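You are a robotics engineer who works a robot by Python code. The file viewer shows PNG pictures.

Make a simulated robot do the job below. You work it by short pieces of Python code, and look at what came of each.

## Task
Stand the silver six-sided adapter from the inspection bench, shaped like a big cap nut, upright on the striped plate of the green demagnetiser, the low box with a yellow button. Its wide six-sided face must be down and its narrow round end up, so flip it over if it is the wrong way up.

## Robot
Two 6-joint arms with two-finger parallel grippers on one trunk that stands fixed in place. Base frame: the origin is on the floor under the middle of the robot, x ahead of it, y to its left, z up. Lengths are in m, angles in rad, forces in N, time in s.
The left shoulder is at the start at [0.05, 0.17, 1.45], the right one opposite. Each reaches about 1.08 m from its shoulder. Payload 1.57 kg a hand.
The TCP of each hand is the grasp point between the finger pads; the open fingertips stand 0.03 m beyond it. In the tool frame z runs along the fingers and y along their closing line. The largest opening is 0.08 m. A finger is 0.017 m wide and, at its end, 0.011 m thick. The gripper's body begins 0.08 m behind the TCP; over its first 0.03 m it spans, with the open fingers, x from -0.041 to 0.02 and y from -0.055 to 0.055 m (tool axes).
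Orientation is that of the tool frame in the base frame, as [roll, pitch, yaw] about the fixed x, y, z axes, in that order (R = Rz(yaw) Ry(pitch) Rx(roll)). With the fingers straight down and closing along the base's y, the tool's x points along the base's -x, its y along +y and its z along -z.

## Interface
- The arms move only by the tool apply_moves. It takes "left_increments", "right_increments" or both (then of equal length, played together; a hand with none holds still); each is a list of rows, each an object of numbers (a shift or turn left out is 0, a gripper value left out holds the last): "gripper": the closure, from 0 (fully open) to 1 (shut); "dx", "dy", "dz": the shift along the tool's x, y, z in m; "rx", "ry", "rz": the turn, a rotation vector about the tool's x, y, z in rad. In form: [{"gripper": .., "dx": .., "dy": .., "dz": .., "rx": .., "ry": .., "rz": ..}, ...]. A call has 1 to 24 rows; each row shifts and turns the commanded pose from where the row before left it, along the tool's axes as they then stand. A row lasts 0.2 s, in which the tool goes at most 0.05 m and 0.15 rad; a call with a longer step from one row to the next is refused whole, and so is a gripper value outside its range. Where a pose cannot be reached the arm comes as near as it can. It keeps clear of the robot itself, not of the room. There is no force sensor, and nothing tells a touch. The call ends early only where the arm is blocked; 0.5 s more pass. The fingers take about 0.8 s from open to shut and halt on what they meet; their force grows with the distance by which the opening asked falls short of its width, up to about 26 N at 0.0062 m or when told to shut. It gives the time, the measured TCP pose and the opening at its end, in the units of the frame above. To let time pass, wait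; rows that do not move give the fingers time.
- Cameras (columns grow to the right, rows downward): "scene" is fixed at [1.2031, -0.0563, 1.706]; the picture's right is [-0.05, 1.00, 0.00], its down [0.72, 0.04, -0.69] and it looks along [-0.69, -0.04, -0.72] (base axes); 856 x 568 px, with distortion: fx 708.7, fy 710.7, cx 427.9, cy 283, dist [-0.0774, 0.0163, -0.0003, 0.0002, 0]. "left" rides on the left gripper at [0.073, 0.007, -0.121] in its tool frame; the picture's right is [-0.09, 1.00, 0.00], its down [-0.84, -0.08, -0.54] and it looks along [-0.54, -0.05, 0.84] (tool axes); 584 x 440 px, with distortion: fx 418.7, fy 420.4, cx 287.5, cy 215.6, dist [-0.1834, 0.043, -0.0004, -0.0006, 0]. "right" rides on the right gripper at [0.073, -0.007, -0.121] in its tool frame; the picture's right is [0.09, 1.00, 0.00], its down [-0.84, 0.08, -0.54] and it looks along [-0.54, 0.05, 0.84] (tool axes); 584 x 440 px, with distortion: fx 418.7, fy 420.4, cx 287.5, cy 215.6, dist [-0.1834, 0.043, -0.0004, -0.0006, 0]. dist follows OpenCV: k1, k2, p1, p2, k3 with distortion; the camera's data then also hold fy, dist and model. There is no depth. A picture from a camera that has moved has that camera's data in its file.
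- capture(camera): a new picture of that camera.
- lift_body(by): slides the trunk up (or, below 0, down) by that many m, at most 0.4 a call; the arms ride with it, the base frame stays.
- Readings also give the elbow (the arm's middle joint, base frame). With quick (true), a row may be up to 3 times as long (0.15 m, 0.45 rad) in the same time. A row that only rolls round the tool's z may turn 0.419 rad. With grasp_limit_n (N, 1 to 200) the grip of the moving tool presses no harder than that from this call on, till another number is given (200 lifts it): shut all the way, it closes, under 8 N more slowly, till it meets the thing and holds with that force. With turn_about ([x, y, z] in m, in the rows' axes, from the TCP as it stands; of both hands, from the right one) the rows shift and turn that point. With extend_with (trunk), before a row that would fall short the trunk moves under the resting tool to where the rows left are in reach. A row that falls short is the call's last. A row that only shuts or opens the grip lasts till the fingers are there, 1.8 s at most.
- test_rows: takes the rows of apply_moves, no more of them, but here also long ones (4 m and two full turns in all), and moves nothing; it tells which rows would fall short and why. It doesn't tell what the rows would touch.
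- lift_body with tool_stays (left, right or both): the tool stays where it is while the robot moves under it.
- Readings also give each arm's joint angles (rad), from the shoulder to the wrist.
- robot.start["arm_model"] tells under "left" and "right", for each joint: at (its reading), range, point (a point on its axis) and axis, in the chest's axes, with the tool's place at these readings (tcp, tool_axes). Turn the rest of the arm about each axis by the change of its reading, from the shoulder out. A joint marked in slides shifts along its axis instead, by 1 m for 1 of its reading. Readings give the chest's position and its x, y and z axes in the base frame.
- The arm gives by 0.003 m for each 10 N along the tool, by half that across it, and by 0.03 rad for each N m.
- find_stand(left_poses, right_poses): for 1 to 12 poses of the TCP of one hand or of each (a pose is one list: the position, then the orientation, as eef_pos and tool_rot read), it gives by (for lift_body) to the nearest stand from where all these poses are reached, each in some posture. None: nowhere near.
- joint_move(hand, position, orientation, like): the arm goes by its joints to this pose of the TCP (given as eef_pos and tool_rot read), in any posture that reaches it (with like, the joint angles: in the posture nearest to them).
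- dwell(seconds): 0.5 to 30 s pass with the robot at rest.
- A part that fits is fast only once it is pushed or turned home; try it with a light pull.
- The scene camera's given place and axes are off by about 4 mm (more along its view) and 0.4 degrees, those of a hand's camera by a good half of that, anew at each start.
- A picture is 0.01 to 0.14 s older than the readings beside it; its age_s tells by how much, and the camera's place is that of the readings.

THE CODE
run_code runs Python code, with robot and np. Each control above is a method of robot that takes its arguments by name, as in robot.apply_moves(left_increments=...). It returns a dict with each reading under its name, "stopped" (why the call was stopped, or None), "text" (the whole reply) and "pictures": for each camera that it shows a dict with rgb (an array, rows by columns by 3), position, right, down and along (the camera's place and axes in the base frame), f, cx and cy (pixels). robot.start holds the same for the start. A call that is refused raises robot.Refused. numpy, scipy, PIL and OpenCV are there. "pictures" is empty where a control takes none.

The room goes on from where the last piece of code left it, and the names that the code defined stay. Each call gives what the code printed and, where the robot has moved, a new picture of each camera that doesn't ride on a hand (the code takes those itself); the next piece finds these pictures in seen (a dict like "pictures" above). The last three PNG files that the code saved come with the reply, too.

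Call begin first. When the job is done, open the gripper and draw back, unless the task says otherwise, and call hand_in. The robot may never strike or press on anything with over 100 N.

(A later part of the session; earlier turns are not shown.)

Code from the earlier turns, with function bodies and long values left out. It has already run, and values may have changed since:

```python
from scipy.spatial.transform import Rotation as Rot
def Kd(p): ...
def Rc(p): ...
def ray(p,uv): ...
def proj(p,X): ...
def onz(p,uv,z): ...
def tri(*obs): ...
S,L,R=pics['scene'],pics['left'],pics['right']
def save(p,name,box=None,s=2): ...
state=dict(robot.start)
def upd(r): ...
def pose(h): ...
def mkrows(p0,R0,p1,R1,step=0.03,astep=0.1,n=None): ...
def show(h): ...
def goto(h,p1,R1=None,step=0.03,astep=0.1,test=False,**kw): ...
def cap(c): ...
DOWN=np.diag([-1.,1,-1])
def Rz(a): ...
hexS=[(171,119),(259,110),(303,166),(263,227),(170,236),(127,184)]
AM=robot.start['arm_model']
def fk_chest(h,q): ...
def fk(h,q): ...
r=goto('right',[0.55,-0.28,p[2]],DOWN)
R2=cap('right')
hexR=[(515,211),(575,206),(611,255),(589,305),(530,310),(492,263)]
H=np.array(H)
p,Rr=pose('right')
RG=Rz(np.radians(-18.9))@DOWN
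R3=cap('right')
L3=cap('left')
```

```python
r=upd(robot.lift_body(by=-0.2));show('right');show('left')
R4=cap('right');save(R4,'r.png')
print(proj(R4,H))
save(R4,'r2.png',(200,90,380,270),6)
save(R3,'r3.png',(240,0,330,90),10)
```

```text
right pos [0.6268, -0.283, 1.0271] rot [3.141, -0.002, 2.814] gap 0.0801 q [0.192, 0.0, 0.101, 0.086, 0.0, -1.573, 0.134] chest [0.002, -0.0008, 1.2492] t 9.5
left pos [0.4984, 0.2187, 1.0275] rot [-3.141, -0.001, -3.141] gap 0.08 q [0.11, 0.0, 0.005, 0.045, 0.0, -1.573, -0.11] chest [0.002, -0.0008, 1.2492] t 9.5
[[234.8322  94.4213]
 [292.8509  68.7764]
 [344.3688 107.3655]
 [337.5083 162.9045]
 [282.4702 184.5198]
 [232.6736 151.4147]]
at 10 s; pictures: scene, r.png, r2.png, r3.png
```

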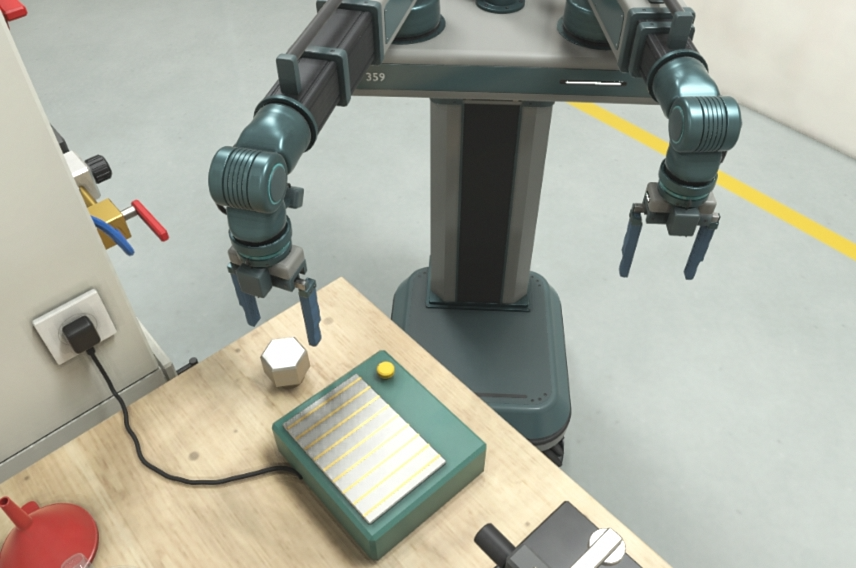

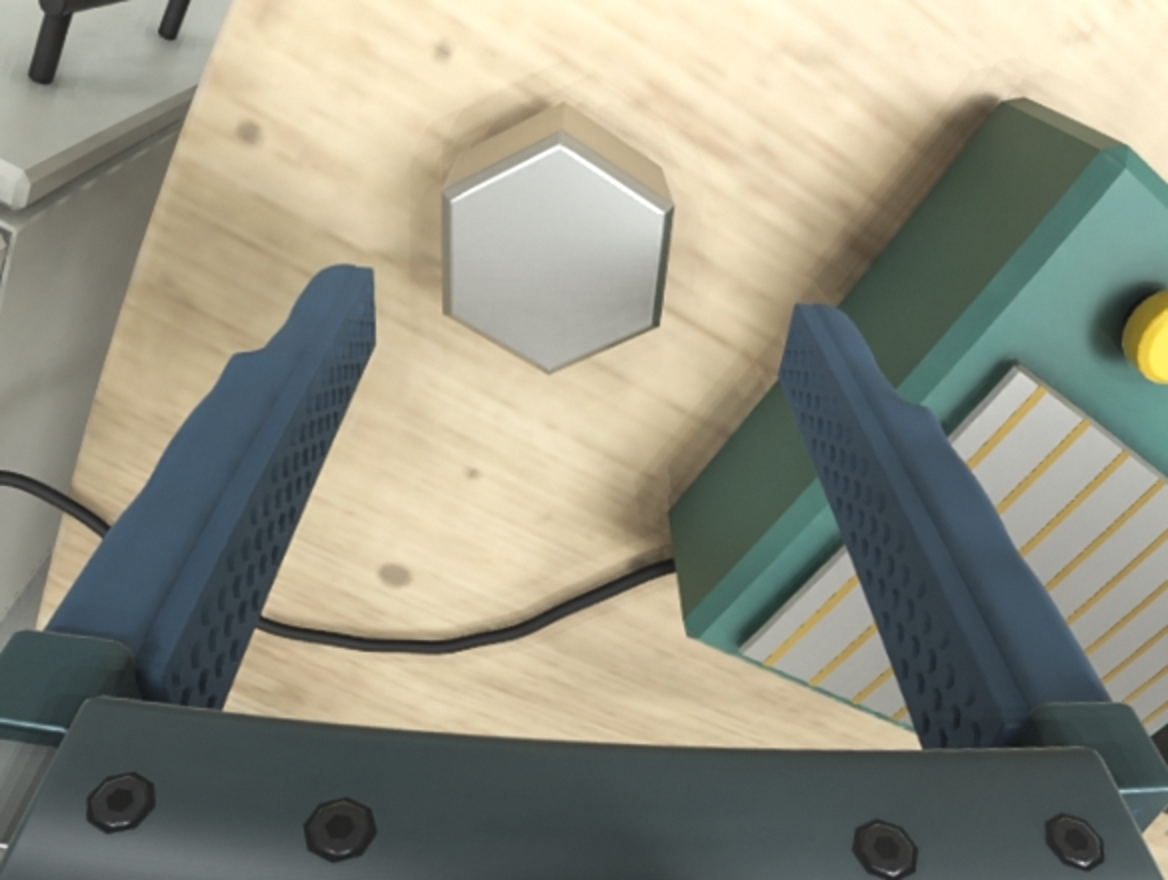

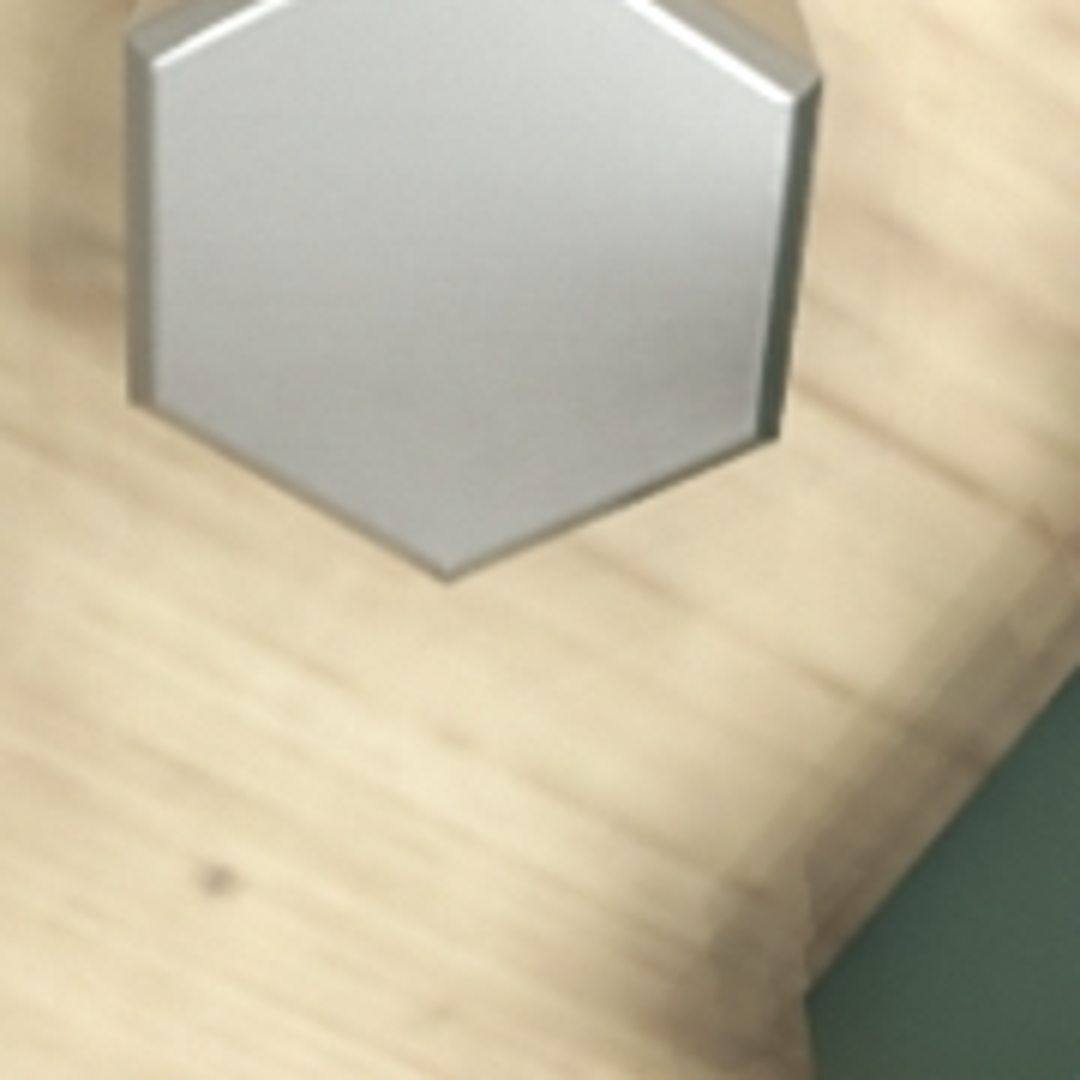

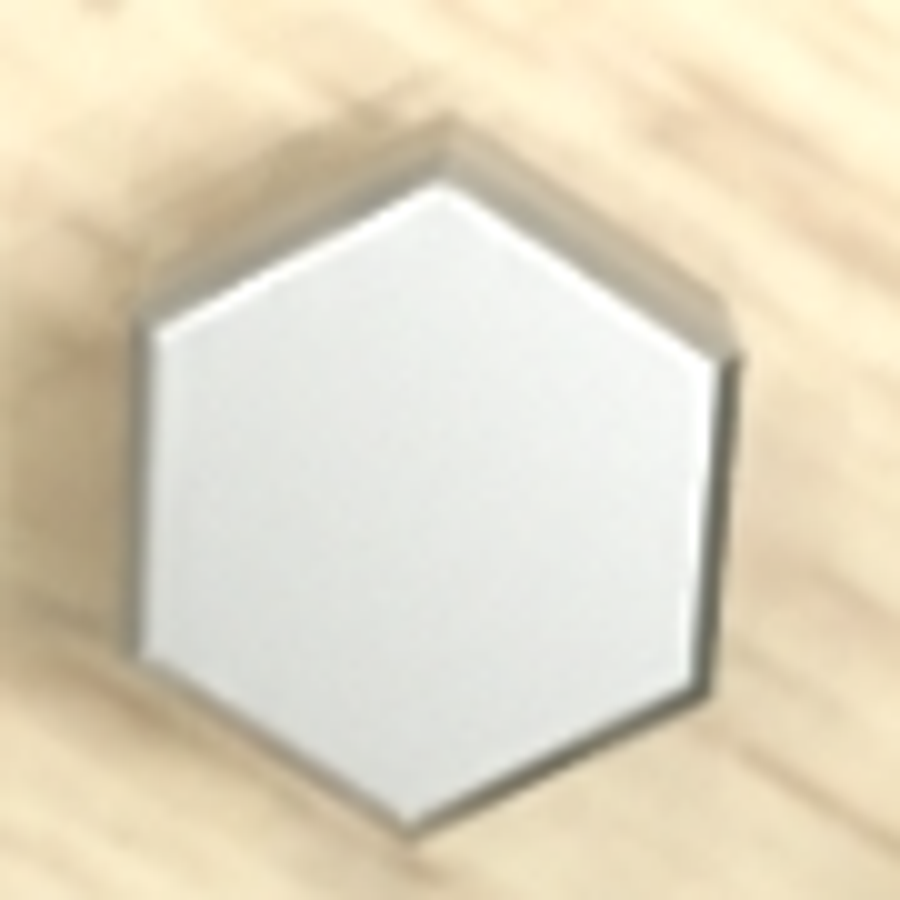

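```python
from scipy.optimize import least_squares
def px(pts,s,o=(0,0)): return [(o[0]+(u+.5)/s-.5,o[1]+(v+.5)/s-.5) for u,v in pts]
o4=px([(451,202),(560,144),(665,214),(652,324),(549,369),(451,314)],2)
o3=px([(153,340),(441,180),(718,365),(692,682),(410,826),(141,652)],10,(240,0))
o2=px([(288,350),(553,307),(720,511),(620,734),(364,765),(199,574)],9,(225,70))
oS=px([(330,238),(585,208),(716,366),(606,549),(333,583),(207,426)],12,(245,320))
def hexpts(c,r,a): 
    t=a-np.arange(6)*np.pi/3
    return np.array(c)+np.c_[r*np.cos(t),r*np.sin(t),0*t]
def fit(obs):
    f=lambda x:np.concatenate([(proj(p,hexpts(x[:3],x[3],x[4]))-np.array(o)).ravel() for p,o in obs])
    s=least_squares(f,[.627,-.283,.959,.028,np.radians(221)]);print(s.x,np.degrees(s.x[4]),np.abs(s.fun).max());return s.x
fit([(R4,o4),(R3,o3),(R2,o2)]);fit([(R4,o4),(R3,o3)]);fit([(R4,o4),(R2,o2)]);fit([(R4,o4),(S,oS)])
p,Rr=pose('right')
print('cam in tool',Rr.T@(R4['position']-p))
for uv in [(373,269),(375,345),(796,305),(779,375)]:
    o,v=ray(R4,px([uv],2)[0]);o=Rr.T@(o-p);v=Rr.T@v
    print(uv,o+v*(0.03-o[2])/v[2])
print(tri((R4,px([(395,574)],2)[0]),(R3,px([(456,345)],2)[0]),(R2,px([(379,412)],2)[0])))
print(tri((R4,px([(249,131)],2)[0]),(R3,px([(385,42)],2)[0]),(R2,px([(402,135)],2)[0])))
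print(tri((R4,px([(1017,365)],2)[0]),(R3,px([(817,152)],2)[0]),(R2,px([(752,372)],2)[0])))
print(tri((R4,px([(741,650)],2)[0]),(R3,px([(677,344)],2)[0]),(R2,px([(583,485)],2)[0])))
```

```text
[ 0.6267 -0.2874  0.9618  0.0287  3.8964] 223.24562780265748 2.1786347633326955
[ 0.6286 -0.2884  0.9557  0.0295  3.8959] 223.21773664312846 0.8361142813974425
[ 0.6208 -0.286   0.9769  0.0265  3.8959] 223.2214421615477 1.6939095148026695
[ 0.6267 -0.2873  0.96    0.0288  3.8952] 223.17650222046882 4.726495553562756
cam in tool [ 0.0731 -0.0064 -0.1231]
(373, 269) [ 0.0088 -0.0406  0.03  ]
(375, 345) [-0.0079 -0.0406  0.03  ]
(796, 305) [0.0091 0.0439 0.03  ]
(779, 375) [-0.007   0.0439  0.03  ]
(array([ 0.7579, -0.3866,  0.9057]), [0.0013, 0.001, 0.0016])
(array([ 0.5842, -0.3691,  0.9116]), [0.0008, 0.0013, 0.0009])
(array([ 0.672 , -0.1796,  0.9748]), [0.0005, 0.0011, 0.0015])
(array([ 0.7508, -0.2598,  0.9775]), [0.0013, 0.0011, 0.0022])
at 10 s; pictures: none, as the robot has not moved
```

```python
RG=Rz(np.radians(-16.8))@DOWN
p,Rr=pose('right')
goto('right',[0.627,-0.289,p[2]],RG)
r=upd(robot.lift_body(by=-0.04));show('right')
R5=cap('right');save(R5,'r.png')
S5=cap('scene');save(S5,'s.png',(215,270,375,420),6)
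```

```text
right pos [0.6273, -0.2887, 1.0277] rot [3.142, 0.002, 2.844] gap 0.0801 q [0.202, 0.0, 0.101, 0.087, 0.002, -1.569, 0.096] chest [0.0021, -0.0009, 1.2492] t 10.1
right pos [0.6278, -0.2875, 0.9868] rot [-3.14, 0.002, 2.844] gap 0.0801 q [0.201, 0.0, 0.101, 0.086, 0.0, -1.569, 0.098] chest [0.001, -0.0007, 1.208] t 11.0
at 11 s; pictures: scene, r.png, s.png
```

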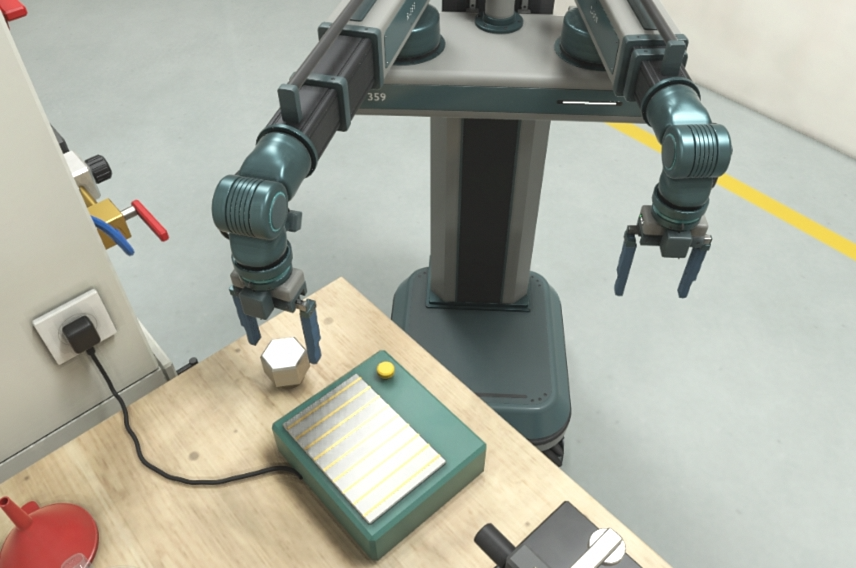

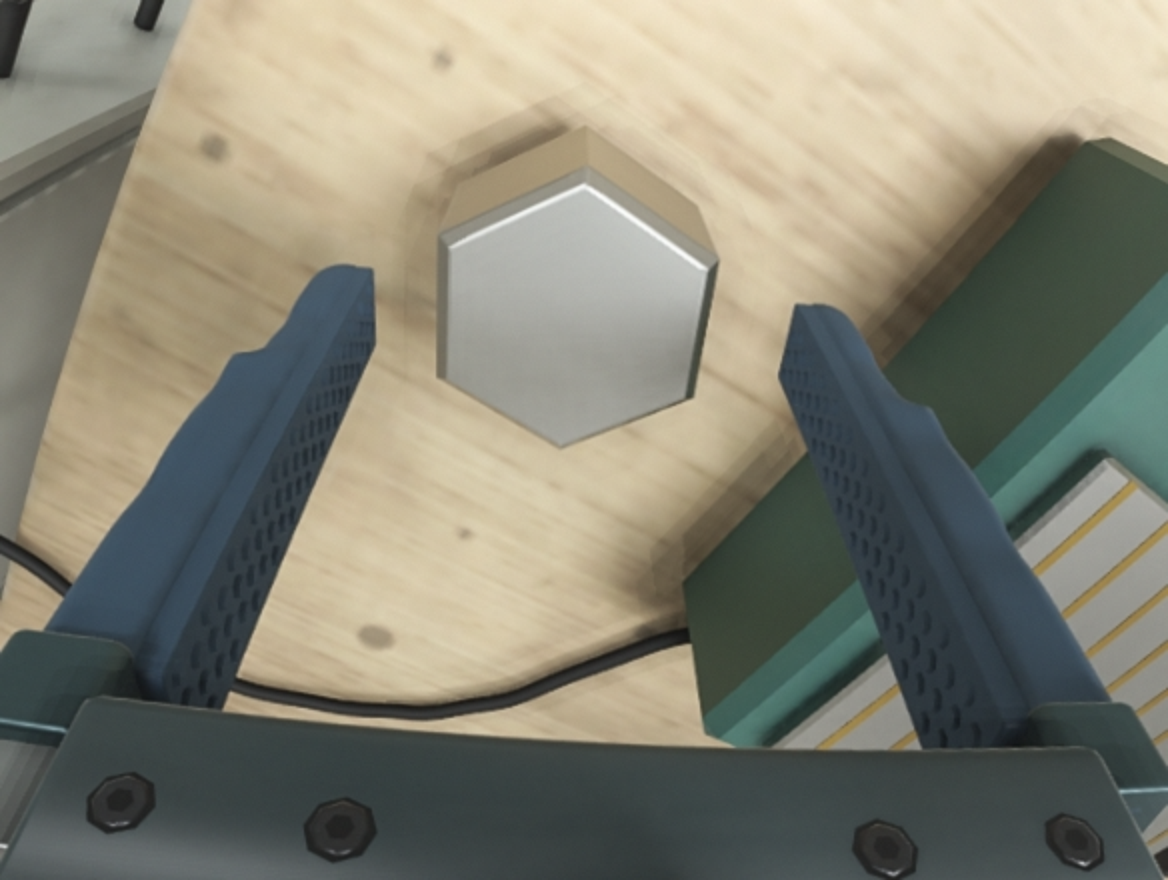

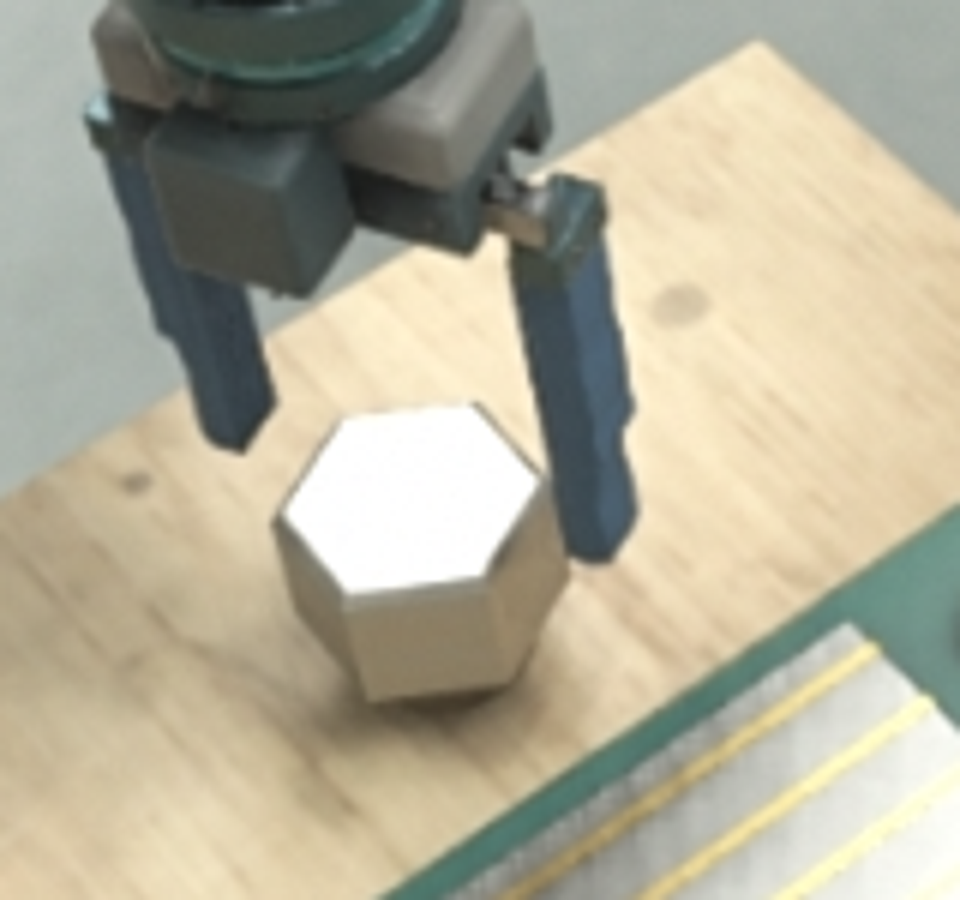

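```python
o5=px([(449,248),(585,182),(707,270),(686,396),(562,443),(447,378)],2)
fit([(R5,o5),(R4,o4),(R3,o3)])
r=upd(robot.lift_body(by=-0.034));show('right')
R6=cap('right');save(R6,'r0.png')
r=upd(robot.apply_moves(right_increments=[{'gripper':0.25}]));show('right')
r=upd(robot.apply_moves(right_increments=[{'gripper':1.0},{}]));show('right')
R7=cap('right');save(R7,'r.png')
S5=cap('scene');save(S5,'s.png',(215,270,375,420),6)
```

```text
[ 0.6297 -0.2886  0.9515  0.0299  3.8968] 223.26753163191816 1.4507962158551493
right pos [0.6272, -0.2869, 0.9553] rot [-3.14, 0.002, 2.844] gap 0.0801 q [0.201, 0.0, 0.101, 0.087, 0.0, -1.569, 0.098] chest [0.001, -0.0005, 1.1758] t 12.0
right pos [0.6273, -0.2871, 0.9553] rot [-3.14, 0.001, 2.844] gap 0.0598 q [0.202, 0.0, 0.101, 0.087, 0.0, -1.569, 0.098] chest [0.0011, -0.0005, 1.1758] t 12.8
right pos [0.6271, -0.2867, 0.9553] rot [-3.14, 0.002, 2.844] gap 0.0554 q [0.201, 0.0, 0.101, 0.087, 0.0, -1.569, 0.098] chest [0.0011, -0.0005, 1.1758] t 14.0
at 14 s; pictures: scene, r0.png, r.png, s.png
```

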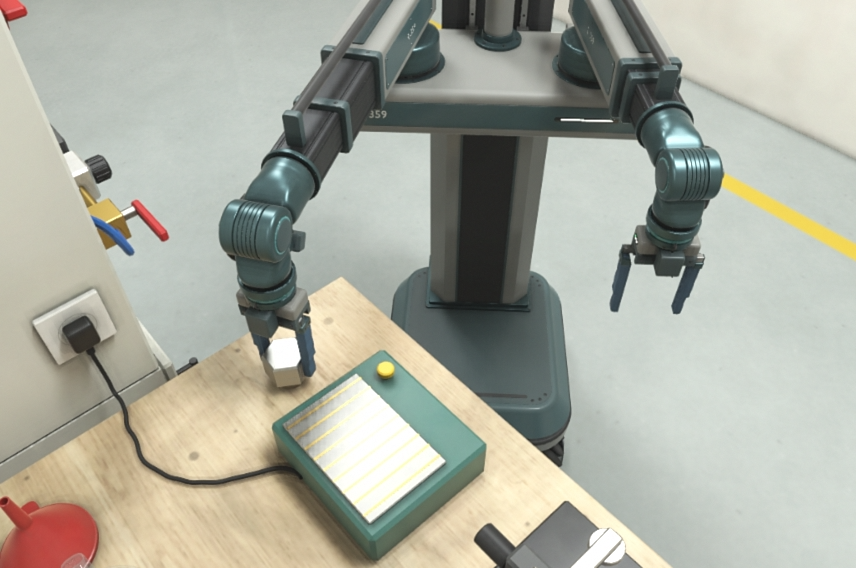

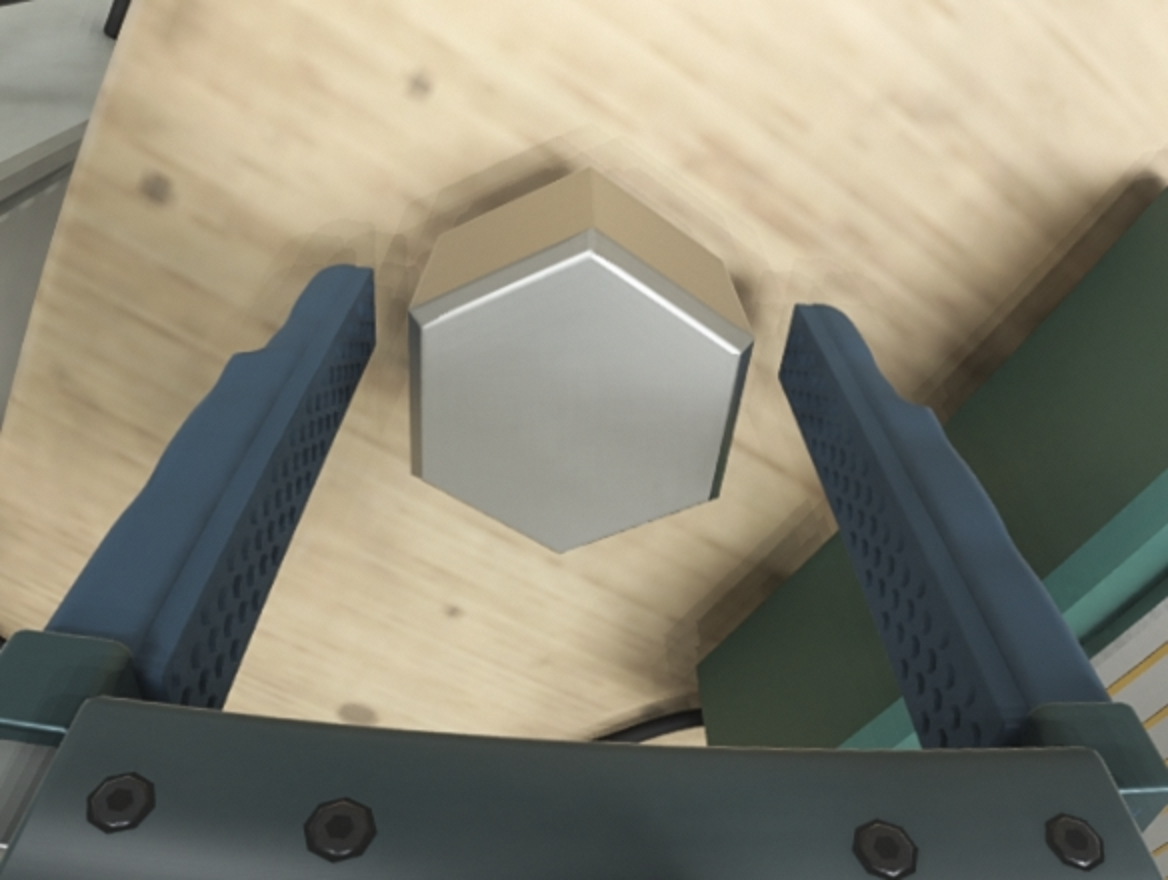

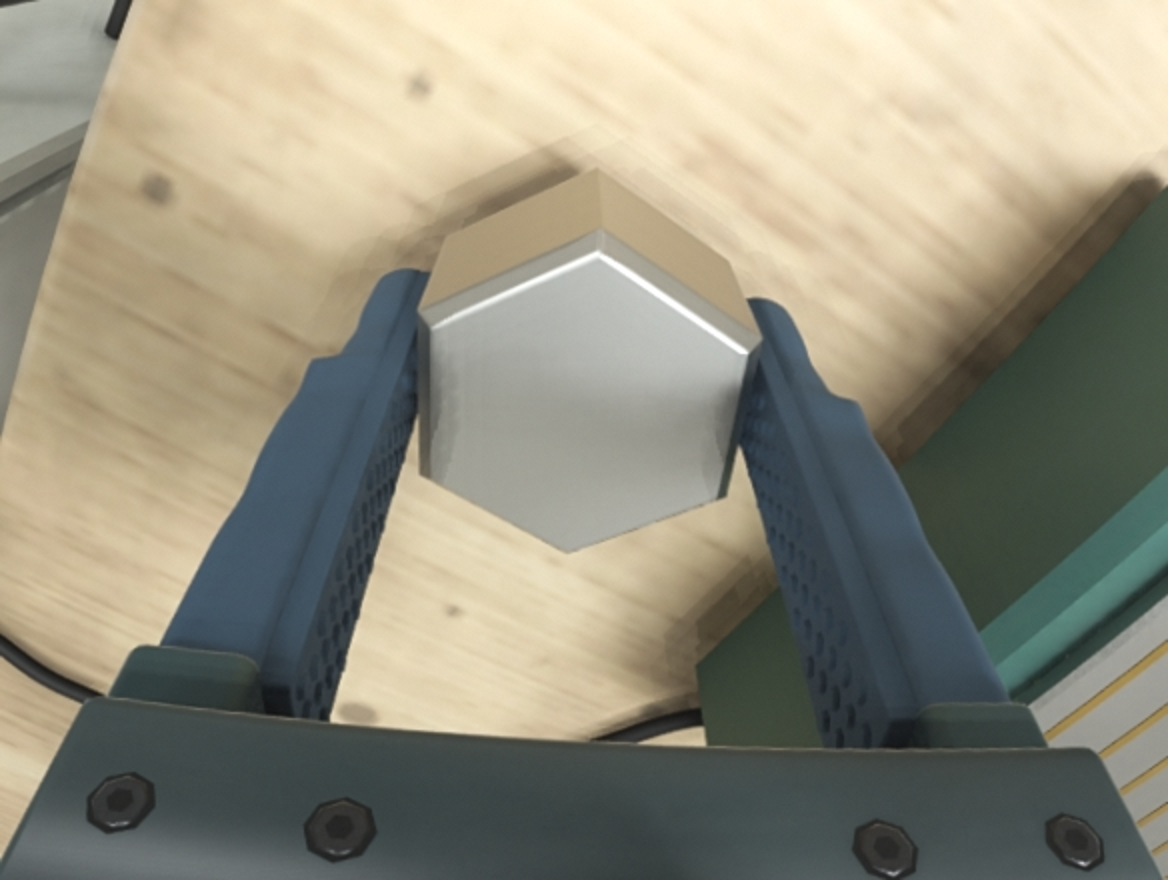

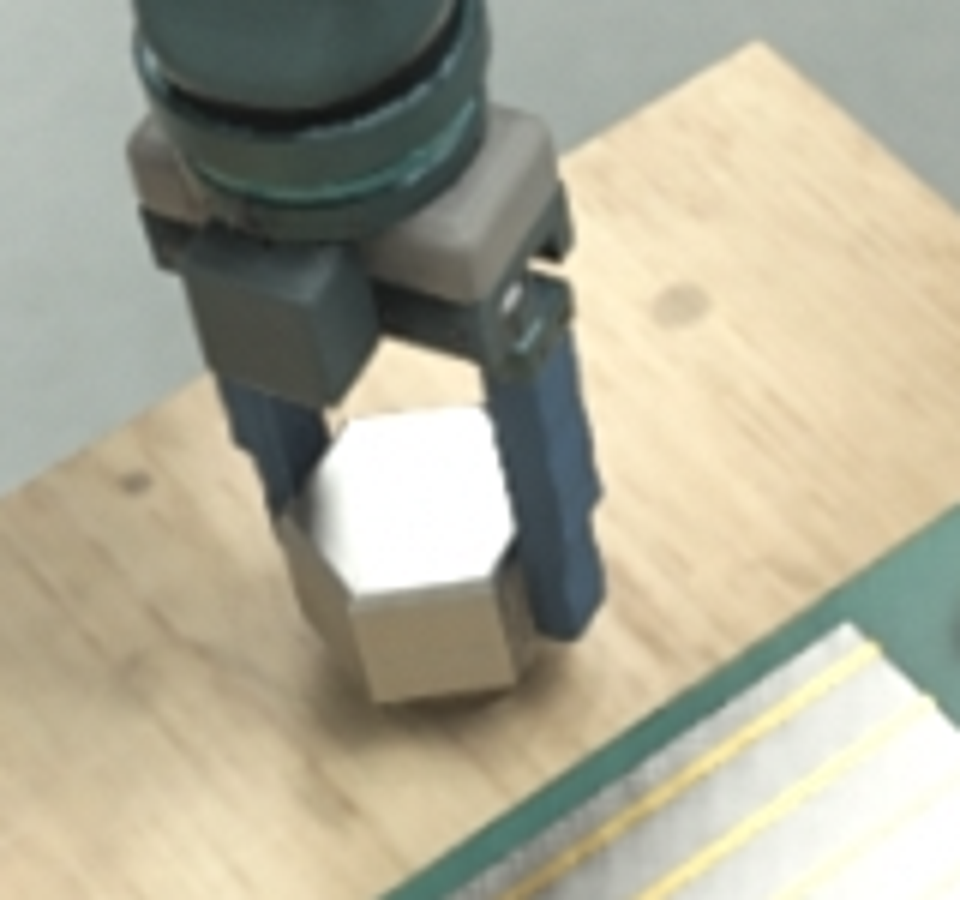

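```python
grasp_pose=pose('right')
r=upd(robot.lift_body(by=0.03));show('right')
R8=cap('right');save(R8,'r.png')
```

```text
right pos [0.6272, -0.2886, 0.9833] rot [-3.14, 0.004, 2.844] gap 0.0554 q [0.201, 0.0, 0.101, 0.086, -0.003, -1.566, 0.098] chest [0.0008, -0.0016, 1.2051] t 15.0
at 15 s; pictures: scene, r.png
```

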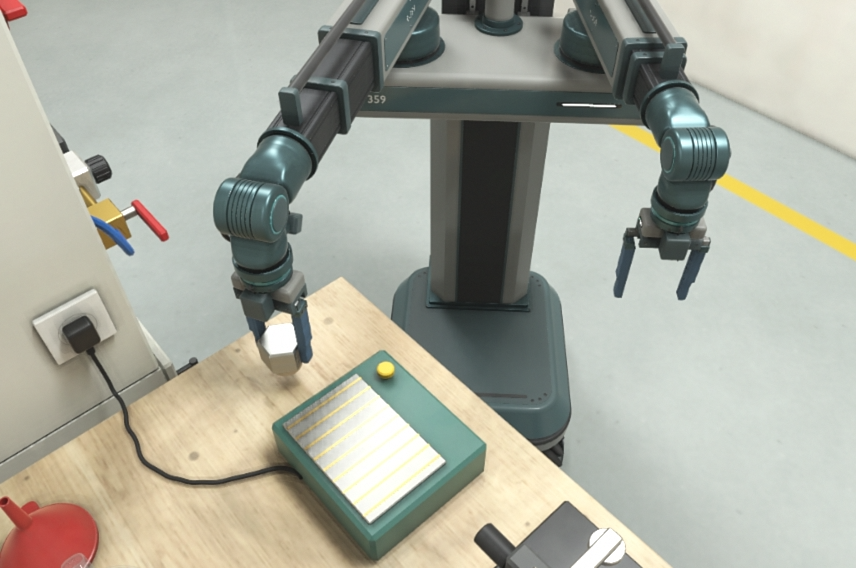

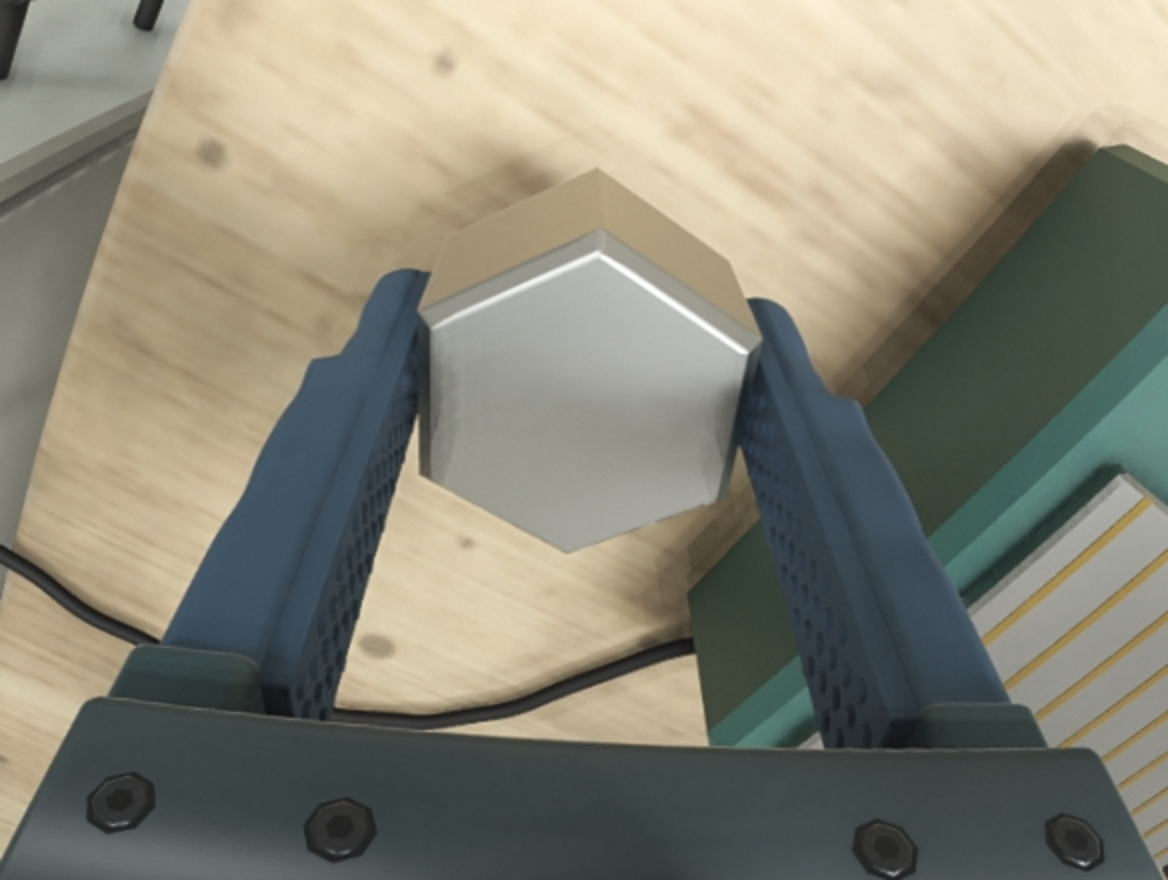

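```python
LW=0.22
def wrist(h):
    p,Rr=pose(h);return p-Rr[:,2]*LW
def Rx(a): return Rot.from_rotvec([a,0,0]).as_matrix()
def Ry(a): return Rot.from_rotvec([0,a,0]).as_matrix()
def wrows(W0,R0,W1,R1,step=0.02,astep=0.07):
    rv=Rot.from_matrix(R0.T@R1).as_rotvec();W1=np.array([W1[0],W1[1],W0[2]])
    n=max(1,int(np.ceil(np.linalg.norm(W1-W0)/step)),int(np.ceil(np.linalg.norm(rv)/astep)))
    P=[]
    for i in range(n+1):
        s=i/n;Rk=R0@Rot.from_rotvec(rv*s).as_matrix();P.append((W0+(W1-W0)*s+Rk[:,2]*LW,Rk))
    rows=[]
    for (a,A),(b,B) in zip(P,P[1:]):
        d=A.T@(b-a);w=Rot.from_matrix(A.T@B).as_rotvec()
        rows.append(dict(zip(['dx','dy','dz','rx','ry','rz'],map(float,[*d,*w]))))
    return rows
def run(h,rows,test=True):
    for i in range(0,len(rows),24):
        ch=rows[i:i+24]
        if test:
            t=robot.test_rows(**{h+'_increments':ch})['text']
            if 'every row is in reach' not in t: print('TEST',i,t);return False
        r=upd(robot.apply_moves(**{h+'_increments':ch}))
        if r['stopped'] or 'out of reach' in r['text']: print('STOPPED',r['text']);return False
    show(h);return True
def wgo(h,W1,R1,**k):
    p,R0=pose(h);W0=wrist(h)
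    if W1 is None: W1=W0
    return run(h,wrows(W0,R0,W1,R0 if R1 is None else R1,**k))
r=upd(robot.lift_body(by=0.075));show('right')
ok=wgo('right',[0.62,-0.29],DOWN)
RH=Rx(np.pi/2)@DOWN
if ok: ok=wgo('right',None,RH)
print(pose('right'))
R9=cap('right');save(R9,'r.png')
```

```text
right pos [0.6282, -0.2873, 1.0588] rot [-3.138, 0.002, 2.844] gap 0.0004 q [0.199, 0.0, 0.101, 0.086, -0.003, -1.567, 0.099] chest [0.0015, -0.0012, 1.2797] t 16.8
right pos [0.6196, -0.2901, 1.0597] rot [-3.139, 0.005, -3.139] gap 0.0002 q [0.206, 0.0, 0.098, 0.082, 0.0, -1.564, -0.209] chest [0.0013, -0.0011, 1.2797] t 18.3
right pos [0.6177, -0.0707, 1.2793] rot [1.567, -0.002, 3.141] gap 0.0002 q [0.209, 0.0, 0.096, 0.084, 1.576, -1.78, 0.002] chest [0.0014, -0.0011, 1.2797] t 23.9
(array([ 0.6177, -0.0707,  1.2793]), array([[-1.    ,  0.002 ,  0.0006],
       [ 0.0006, -0.0038,  1.    ],
       [ 0.002 ,  1.    ,  0.0038]]))
at 24 s; pictures: scene, r.png
```

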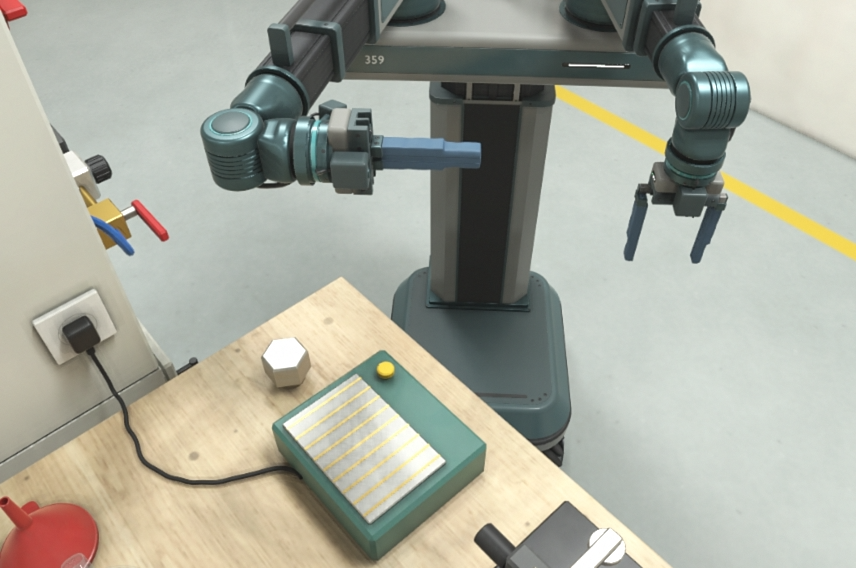

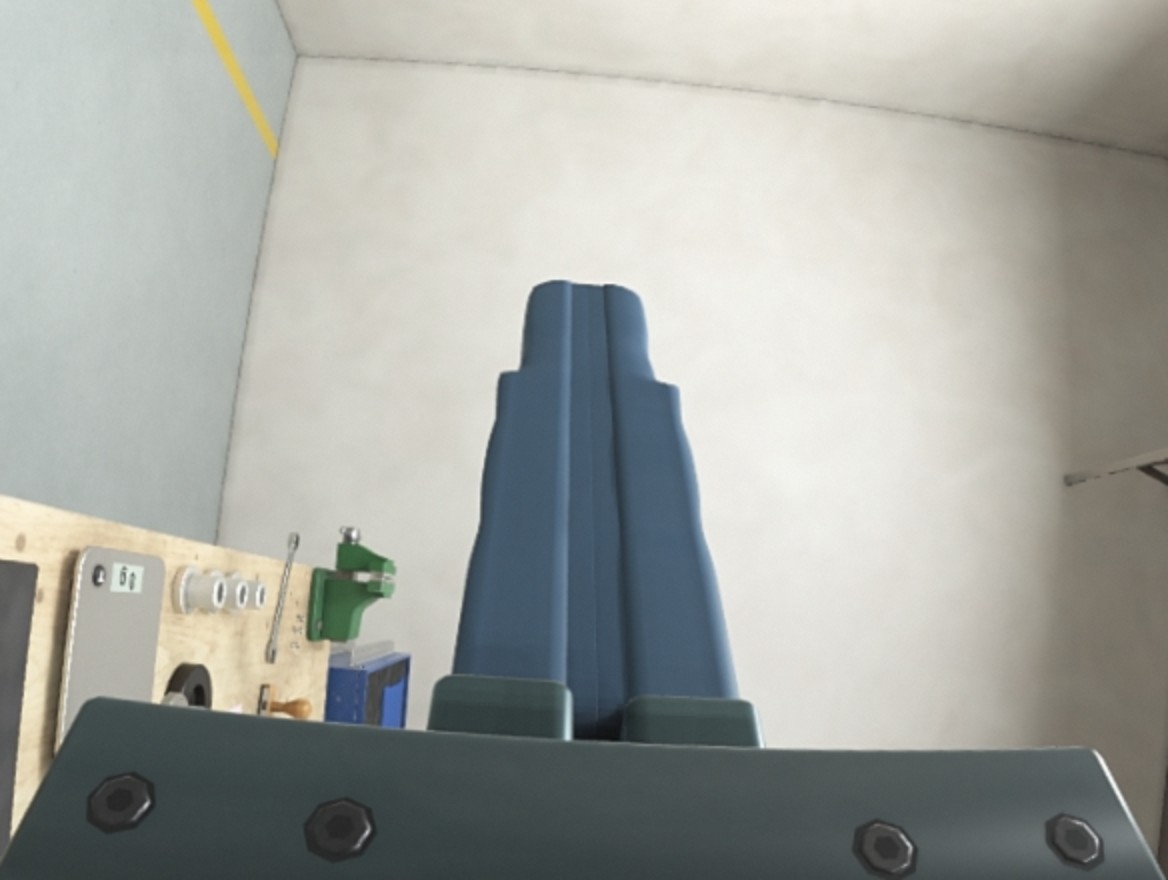

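```python
r=upd(robot.apply_moves(right_increments=[{'gripper':0.0}]))
ok=wgo('right',None,DOWN,astep=0.12)
ok=ok and wgo('right',[0.628,-0.288],RG)
R10=cap('right')
r=upd(robot.lift_body(by=-0.06));show('right')
R11=cap('right');save(R11,'r.png');save(R10,'r0.png')
S6=cap('scene');save(S6,'s.png',(215,270,375,420),6)
```

```text
right pos [0.6158, -0.2912, 1.0587] rot [3.139, -0.008, 3.141] gap 0.08 q [0.211, 0.0, 0.096, 0.084, 0.0, -1.576, -0.209] chest [0.0015, -0.0012, 1.2797] t 28.9
right pos [0.6307, -0.288, 1.0585] rot [3.142, 0.001, 2.854] gap 0.08 q [0.201, 0.0, 0.101, 0.089, 0.0, -1.567, 0.087] chest [0.0015, -0.0011, 1.2797] t 30.2
right pos [0.6295, -0.2876, 1.0001] rot [3.139, 0.002, 2.855] gap 0.08 q [0.201, 0.0, 0.101, 0.089, 0.002, -1.567, 0.087] chest [0.0023, -0.0005, 1.2193] t 31.5
at 31 s; pictures: scene, r.png, r0.png, s.png
```

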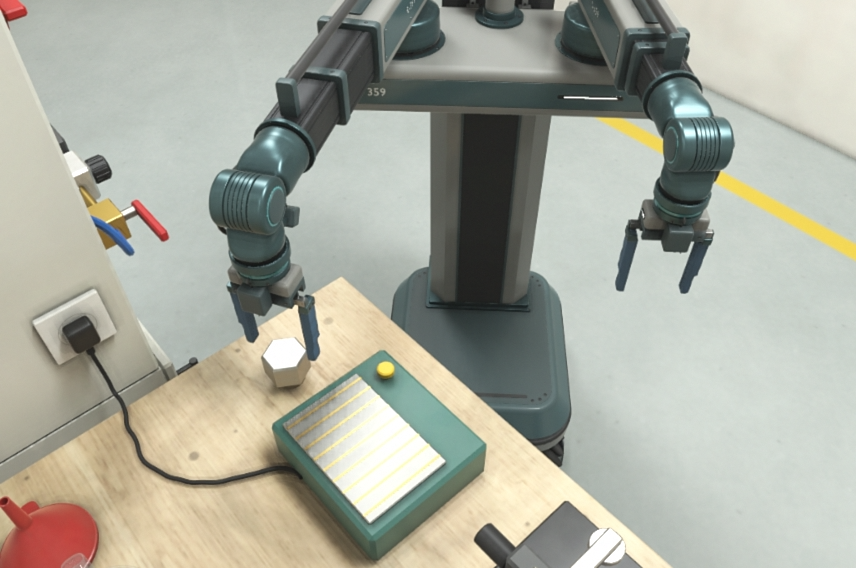

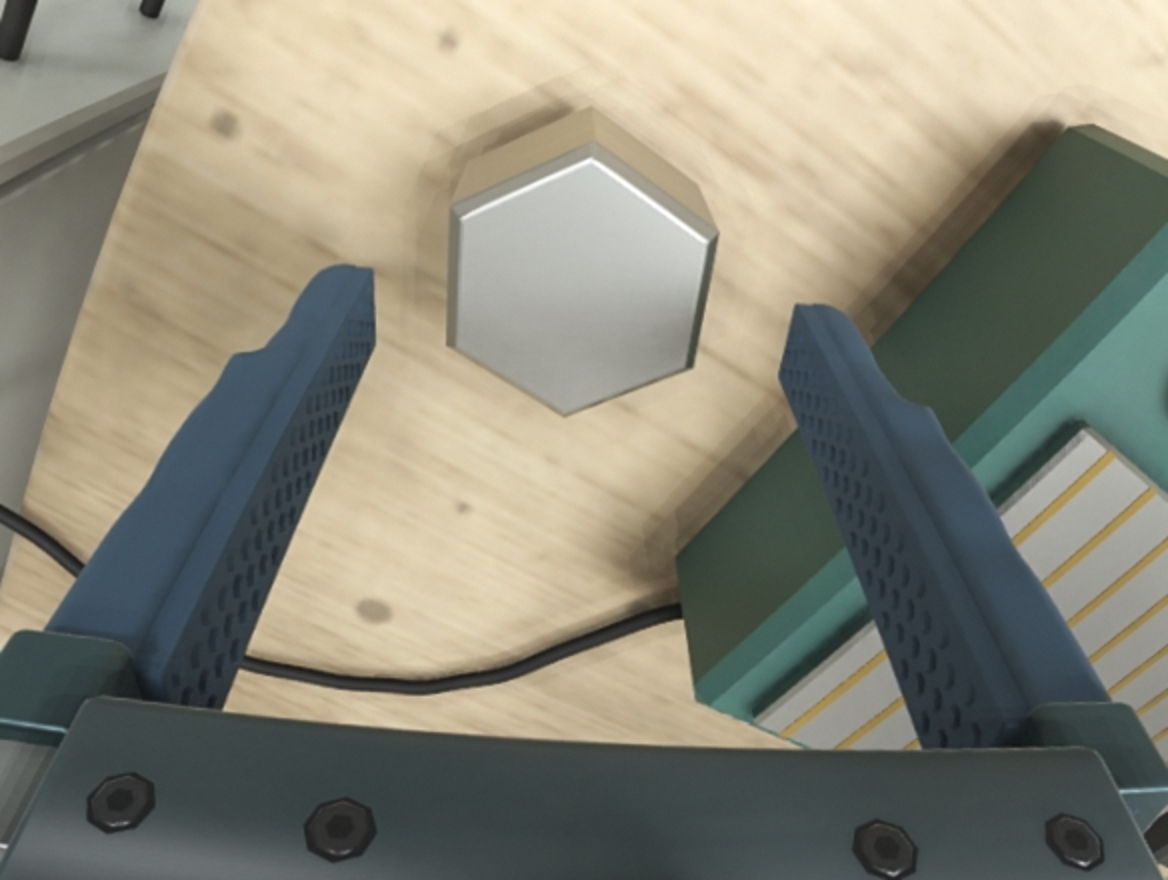

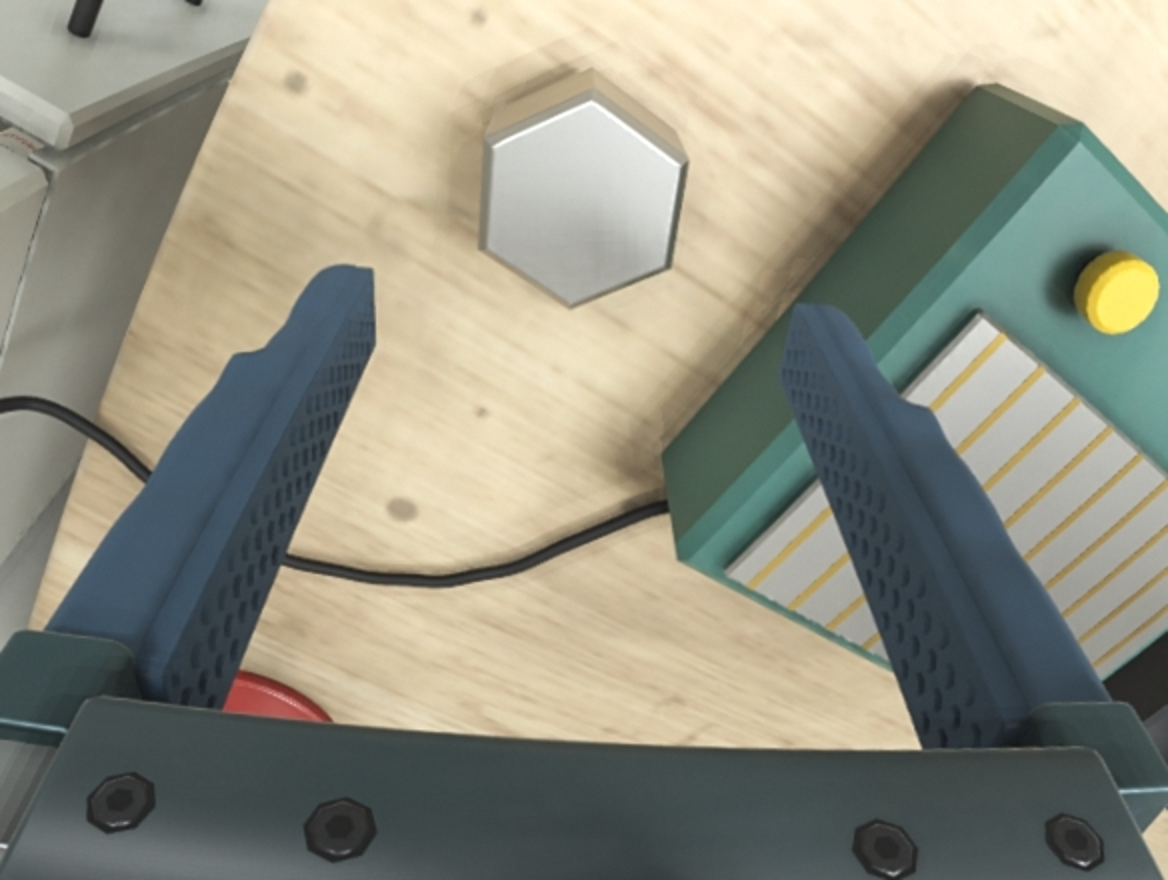

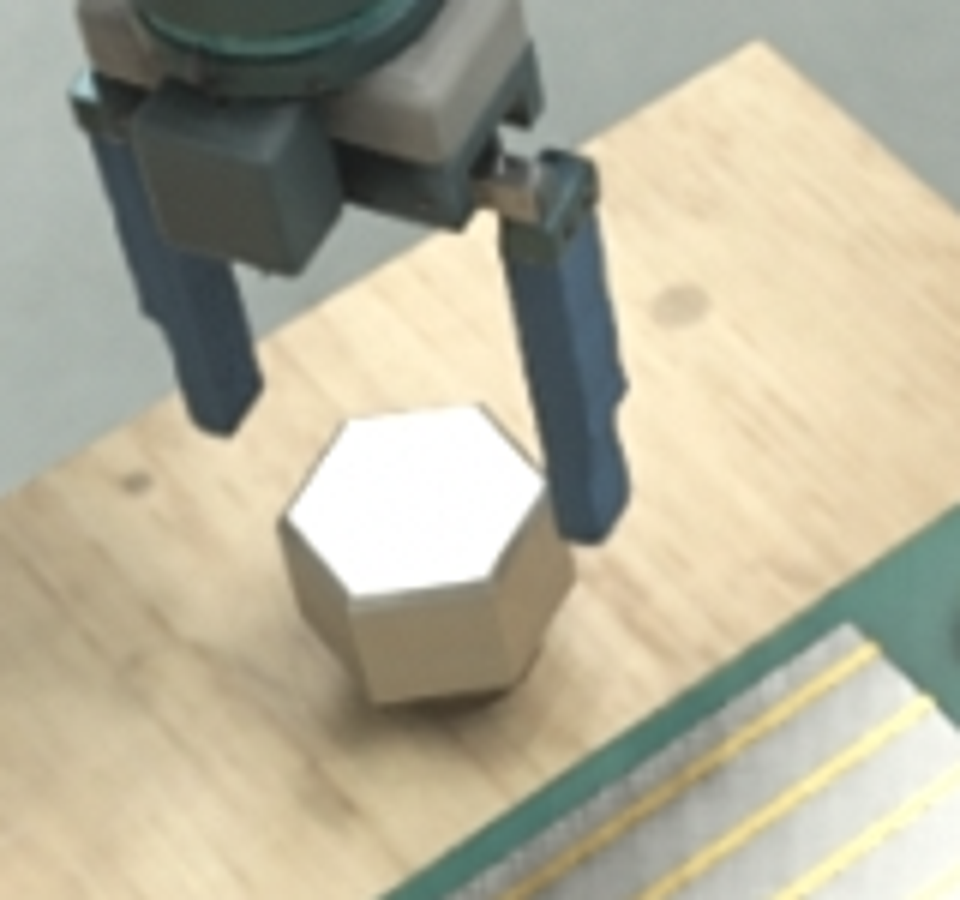

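```python
cams=dict(R=R,R2=R2,R3=R3,R4=R4,R5=R5,R6=R6,R10=R10,R11=R11,S=S)
o2x=lambda u,v:px([(u,v)],2)[0]
s4=lambda u,v:px([(u,v)],4,(230,310))[0]
s6=lambda u,v:px([(u,v)],6,(215,270))[0]
feat={'A':dict(R2=o2x(379,412),R3=o2x(456,345),R4=o2x(395,574),R5=o2x(375,636),R10=o2x(402,509),R11=o2x(373,610),R=o2x(610,502),S=(193.5,455.5)),
'B':dict(R2=o2x(402,135),R3=o2x(385,42),R4=o2x(249,131),R5=o2x(215,147),R6=o2x(156,187),R10=o2x(295,82),R11=o2x(226,124),R=o2x(673,260),S=s6(136,483)),
'C':dict(R2=o2x(521,132),R4=o2x(442,50),R5=o2x(443,60),R6=o2x(418,84),R10=o2x(478,17),R11=o2x(448,41),R=o2x(783,260)),
'D':dict(R2=o2x(451,362),R3=o2x(511,266),R4=o2x(472,473),R5=o2x(464,534),R6=o2x(452,611),R10=o2x(481,412),R11=o2x(463,507),R=o2x(687,458),S=s4(22,484)),
'E':dict(R2=o2x(648,32),R=o2x(908,177),S=s6(680,305)),
'P1':dict(R2=o2x(752,372),R3=o2x(817,152),R4=o2x(1017,365),R5=o2x(1108,458),R10=o2x(980,313),R11=o2x(1085,427),S=s4(508,256)),
'P2':dict(R2=o2x(583,485),R3=o2x(677,344),R4=o2x(741,650),R10=o2x(726,571),R11=o2x(755,718),S=s4(213,459)),
'P3':dict(R2=o2x(748,652),S=s4(560,853)),
'P4':dict(R3=o2x(1058,335),S=s4(863,604))}
o6=px([(422,326),(591,250),(738,354),(710,499),(560,551),(422,476)],2)
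o10=px([(492,146),(592,100),(680,167),(665,266),(571,304),(486,248)],2)
o11=px([(460,219),(592,158),(707,243),(686,366),(566,411),(456,345)],2)
hex1=dict(R2=o2,R3=o3,R4=o4,R5=o5,R6=o6,S=oS);hex2=dict(R10=o10,R11=o11)
def adj(p,d,e=np.zeros(6)):
    q=dict(p);M=Rc(p);M2=M@Rot.from_rotvec(d[:3]+e[:3]).as_matrix()
    q['position']=p['position']+M@(d[3:]+e[3:]);q['right'],q['down'],q['along']=M2.T;return q
fn=list(feat);cn=list(cams)
def unpack(x):
    dR,dS=x[:6],x[6:12];zt,zp,zh,rh=x[12:16];h1=x[16:19];h2=x[19:22]
    F=x[22:22+2*len(fn)].reshape(-1,2);E=x[22+2*len(fn):].reshape(-1,6)
    C={n:adj(cams[n],dS if n=='S' else dR,E[i]*(n!='S')) for i,n in enumerate(cn)}
    return dR,dS,zt,zp,zh,rh,h1,h2,F,E,C
def res(x):
    dR,dS,zt,zp,zh,rh,h1,h2,F,E,C=unpack(x);o=[]
    for i,n in enumerate(fn):
        X=[*F[i],zp if n[0]=='P' else zt]
        for c,uv in feat[n].items(): o+=list((proj(C[c],X)[0]-uv)/0.6)
    for hh,ob in((h1,hex1),(h2,hex2)):
        for c,uv in ob.items(): o+=list(((proj(C[c],hexpts([hh[0],hh[1],zh],rh,hh[2]))-uv)/0.6).ravel())
    o+=list(dR/([.004]*3+[.002]*3))+list(dS/([.007]*3+[.004]*3))+list((E/([.0012]*3+[.0008]*3)).ravel())
    return np.array(o)
F0=[tri(*[(cams[c],uv) for c,uv in feat[n].items()])[0][:2] for n in fn]
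x0=np.r_[np.zeros(12),.9,.978,.953,.03,.628,-.288,3.897,.628,-.288,3.897,np.ravel(F0),np.zeros(6*len(cn))]
s=least_squares(res,x0,x_scale=1e-3)
dR,dS,zt,zp,zh,rh,h1,h2,F,E,C=unpack(s.x)
sd=np.sqrt(np.diag(np.linalg.inv(s.jac.T@s.jac)))
print('rms',np.sqrt(np.mean(s.fun**2)),'dR',dR,'dS',dS)
print('zt,zp,zh,rh',s.x[12:16],sd[12:16],h1,h2);print(dict(zip(fn,F)))
# hex height from R6
for uv in [(593,229),(590,167)]:
    o,v=ray(C['R6'],o2x(*uv));
    a=h1[2]-np.pi/3;V=np.array([h1[0]+0.0323*np.cos(a),h1[1]+0.0323*np.sin(a)])
    t=np.dot(V-o[:2],v[:2])/np.dot(v[:2],v[:2]);print(o+t*v)
for uv in [(325,620),(375,805)]:
    o,v=ray(C['S'],px([uv],12,(245,320))[0]);
    a=h1[2]-4*np.pi/3;V=np.array([h1[0]+0.0323*np.cos(a),h1[1]+0.0323*np.sin(a)])
    t=np.dot(V-o[:2],v[:2])/np.dot(v[:2],v[:2]);print(o+t*v)
```

```text
rms 0.6015669622292965 dR [ 0.0022 -0.0052 -0.0019  0.0007 -0.0015 -0.0004] dS [ 0.0003 -0.0054  0.0015 -0.0001  0.0004 -0.0028]
zt,zp,zh,rh [0.9024 0.9764 0.958  0.029 ] [0.0022 0.0021 0.0021 0.0001] [ 0.6257 -0.2881  3.894 ] [ 0.6263 -0.2866  3.8945]
{'A': array([ 0.7567, -0.3892]), 'B': array([ 0.5827, -0.3728]), 'C': array([ 0.5765, -0.3097]), 'D': array([ 0.7166, -0.3436]), 'E': array([ 0.5195, -0.2494]), 'P1': array([ 0.6684, -0.1817]), 'P2': array([ 0.7485, -0.2613]), 'P3': array([ 0.8687, -0.1419]), 'P4': array([ 0.7877, -0.063 ])}
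[ 0.5947 -0.2787  0.9579]
[ 0.5947 -0.2787  0.9238]
[ 0.6566 -0.2976  0.9564]
[ 0.6567 -0.2977  0.9217]
at 31 s; pictures: none, as the robot has not moved
```

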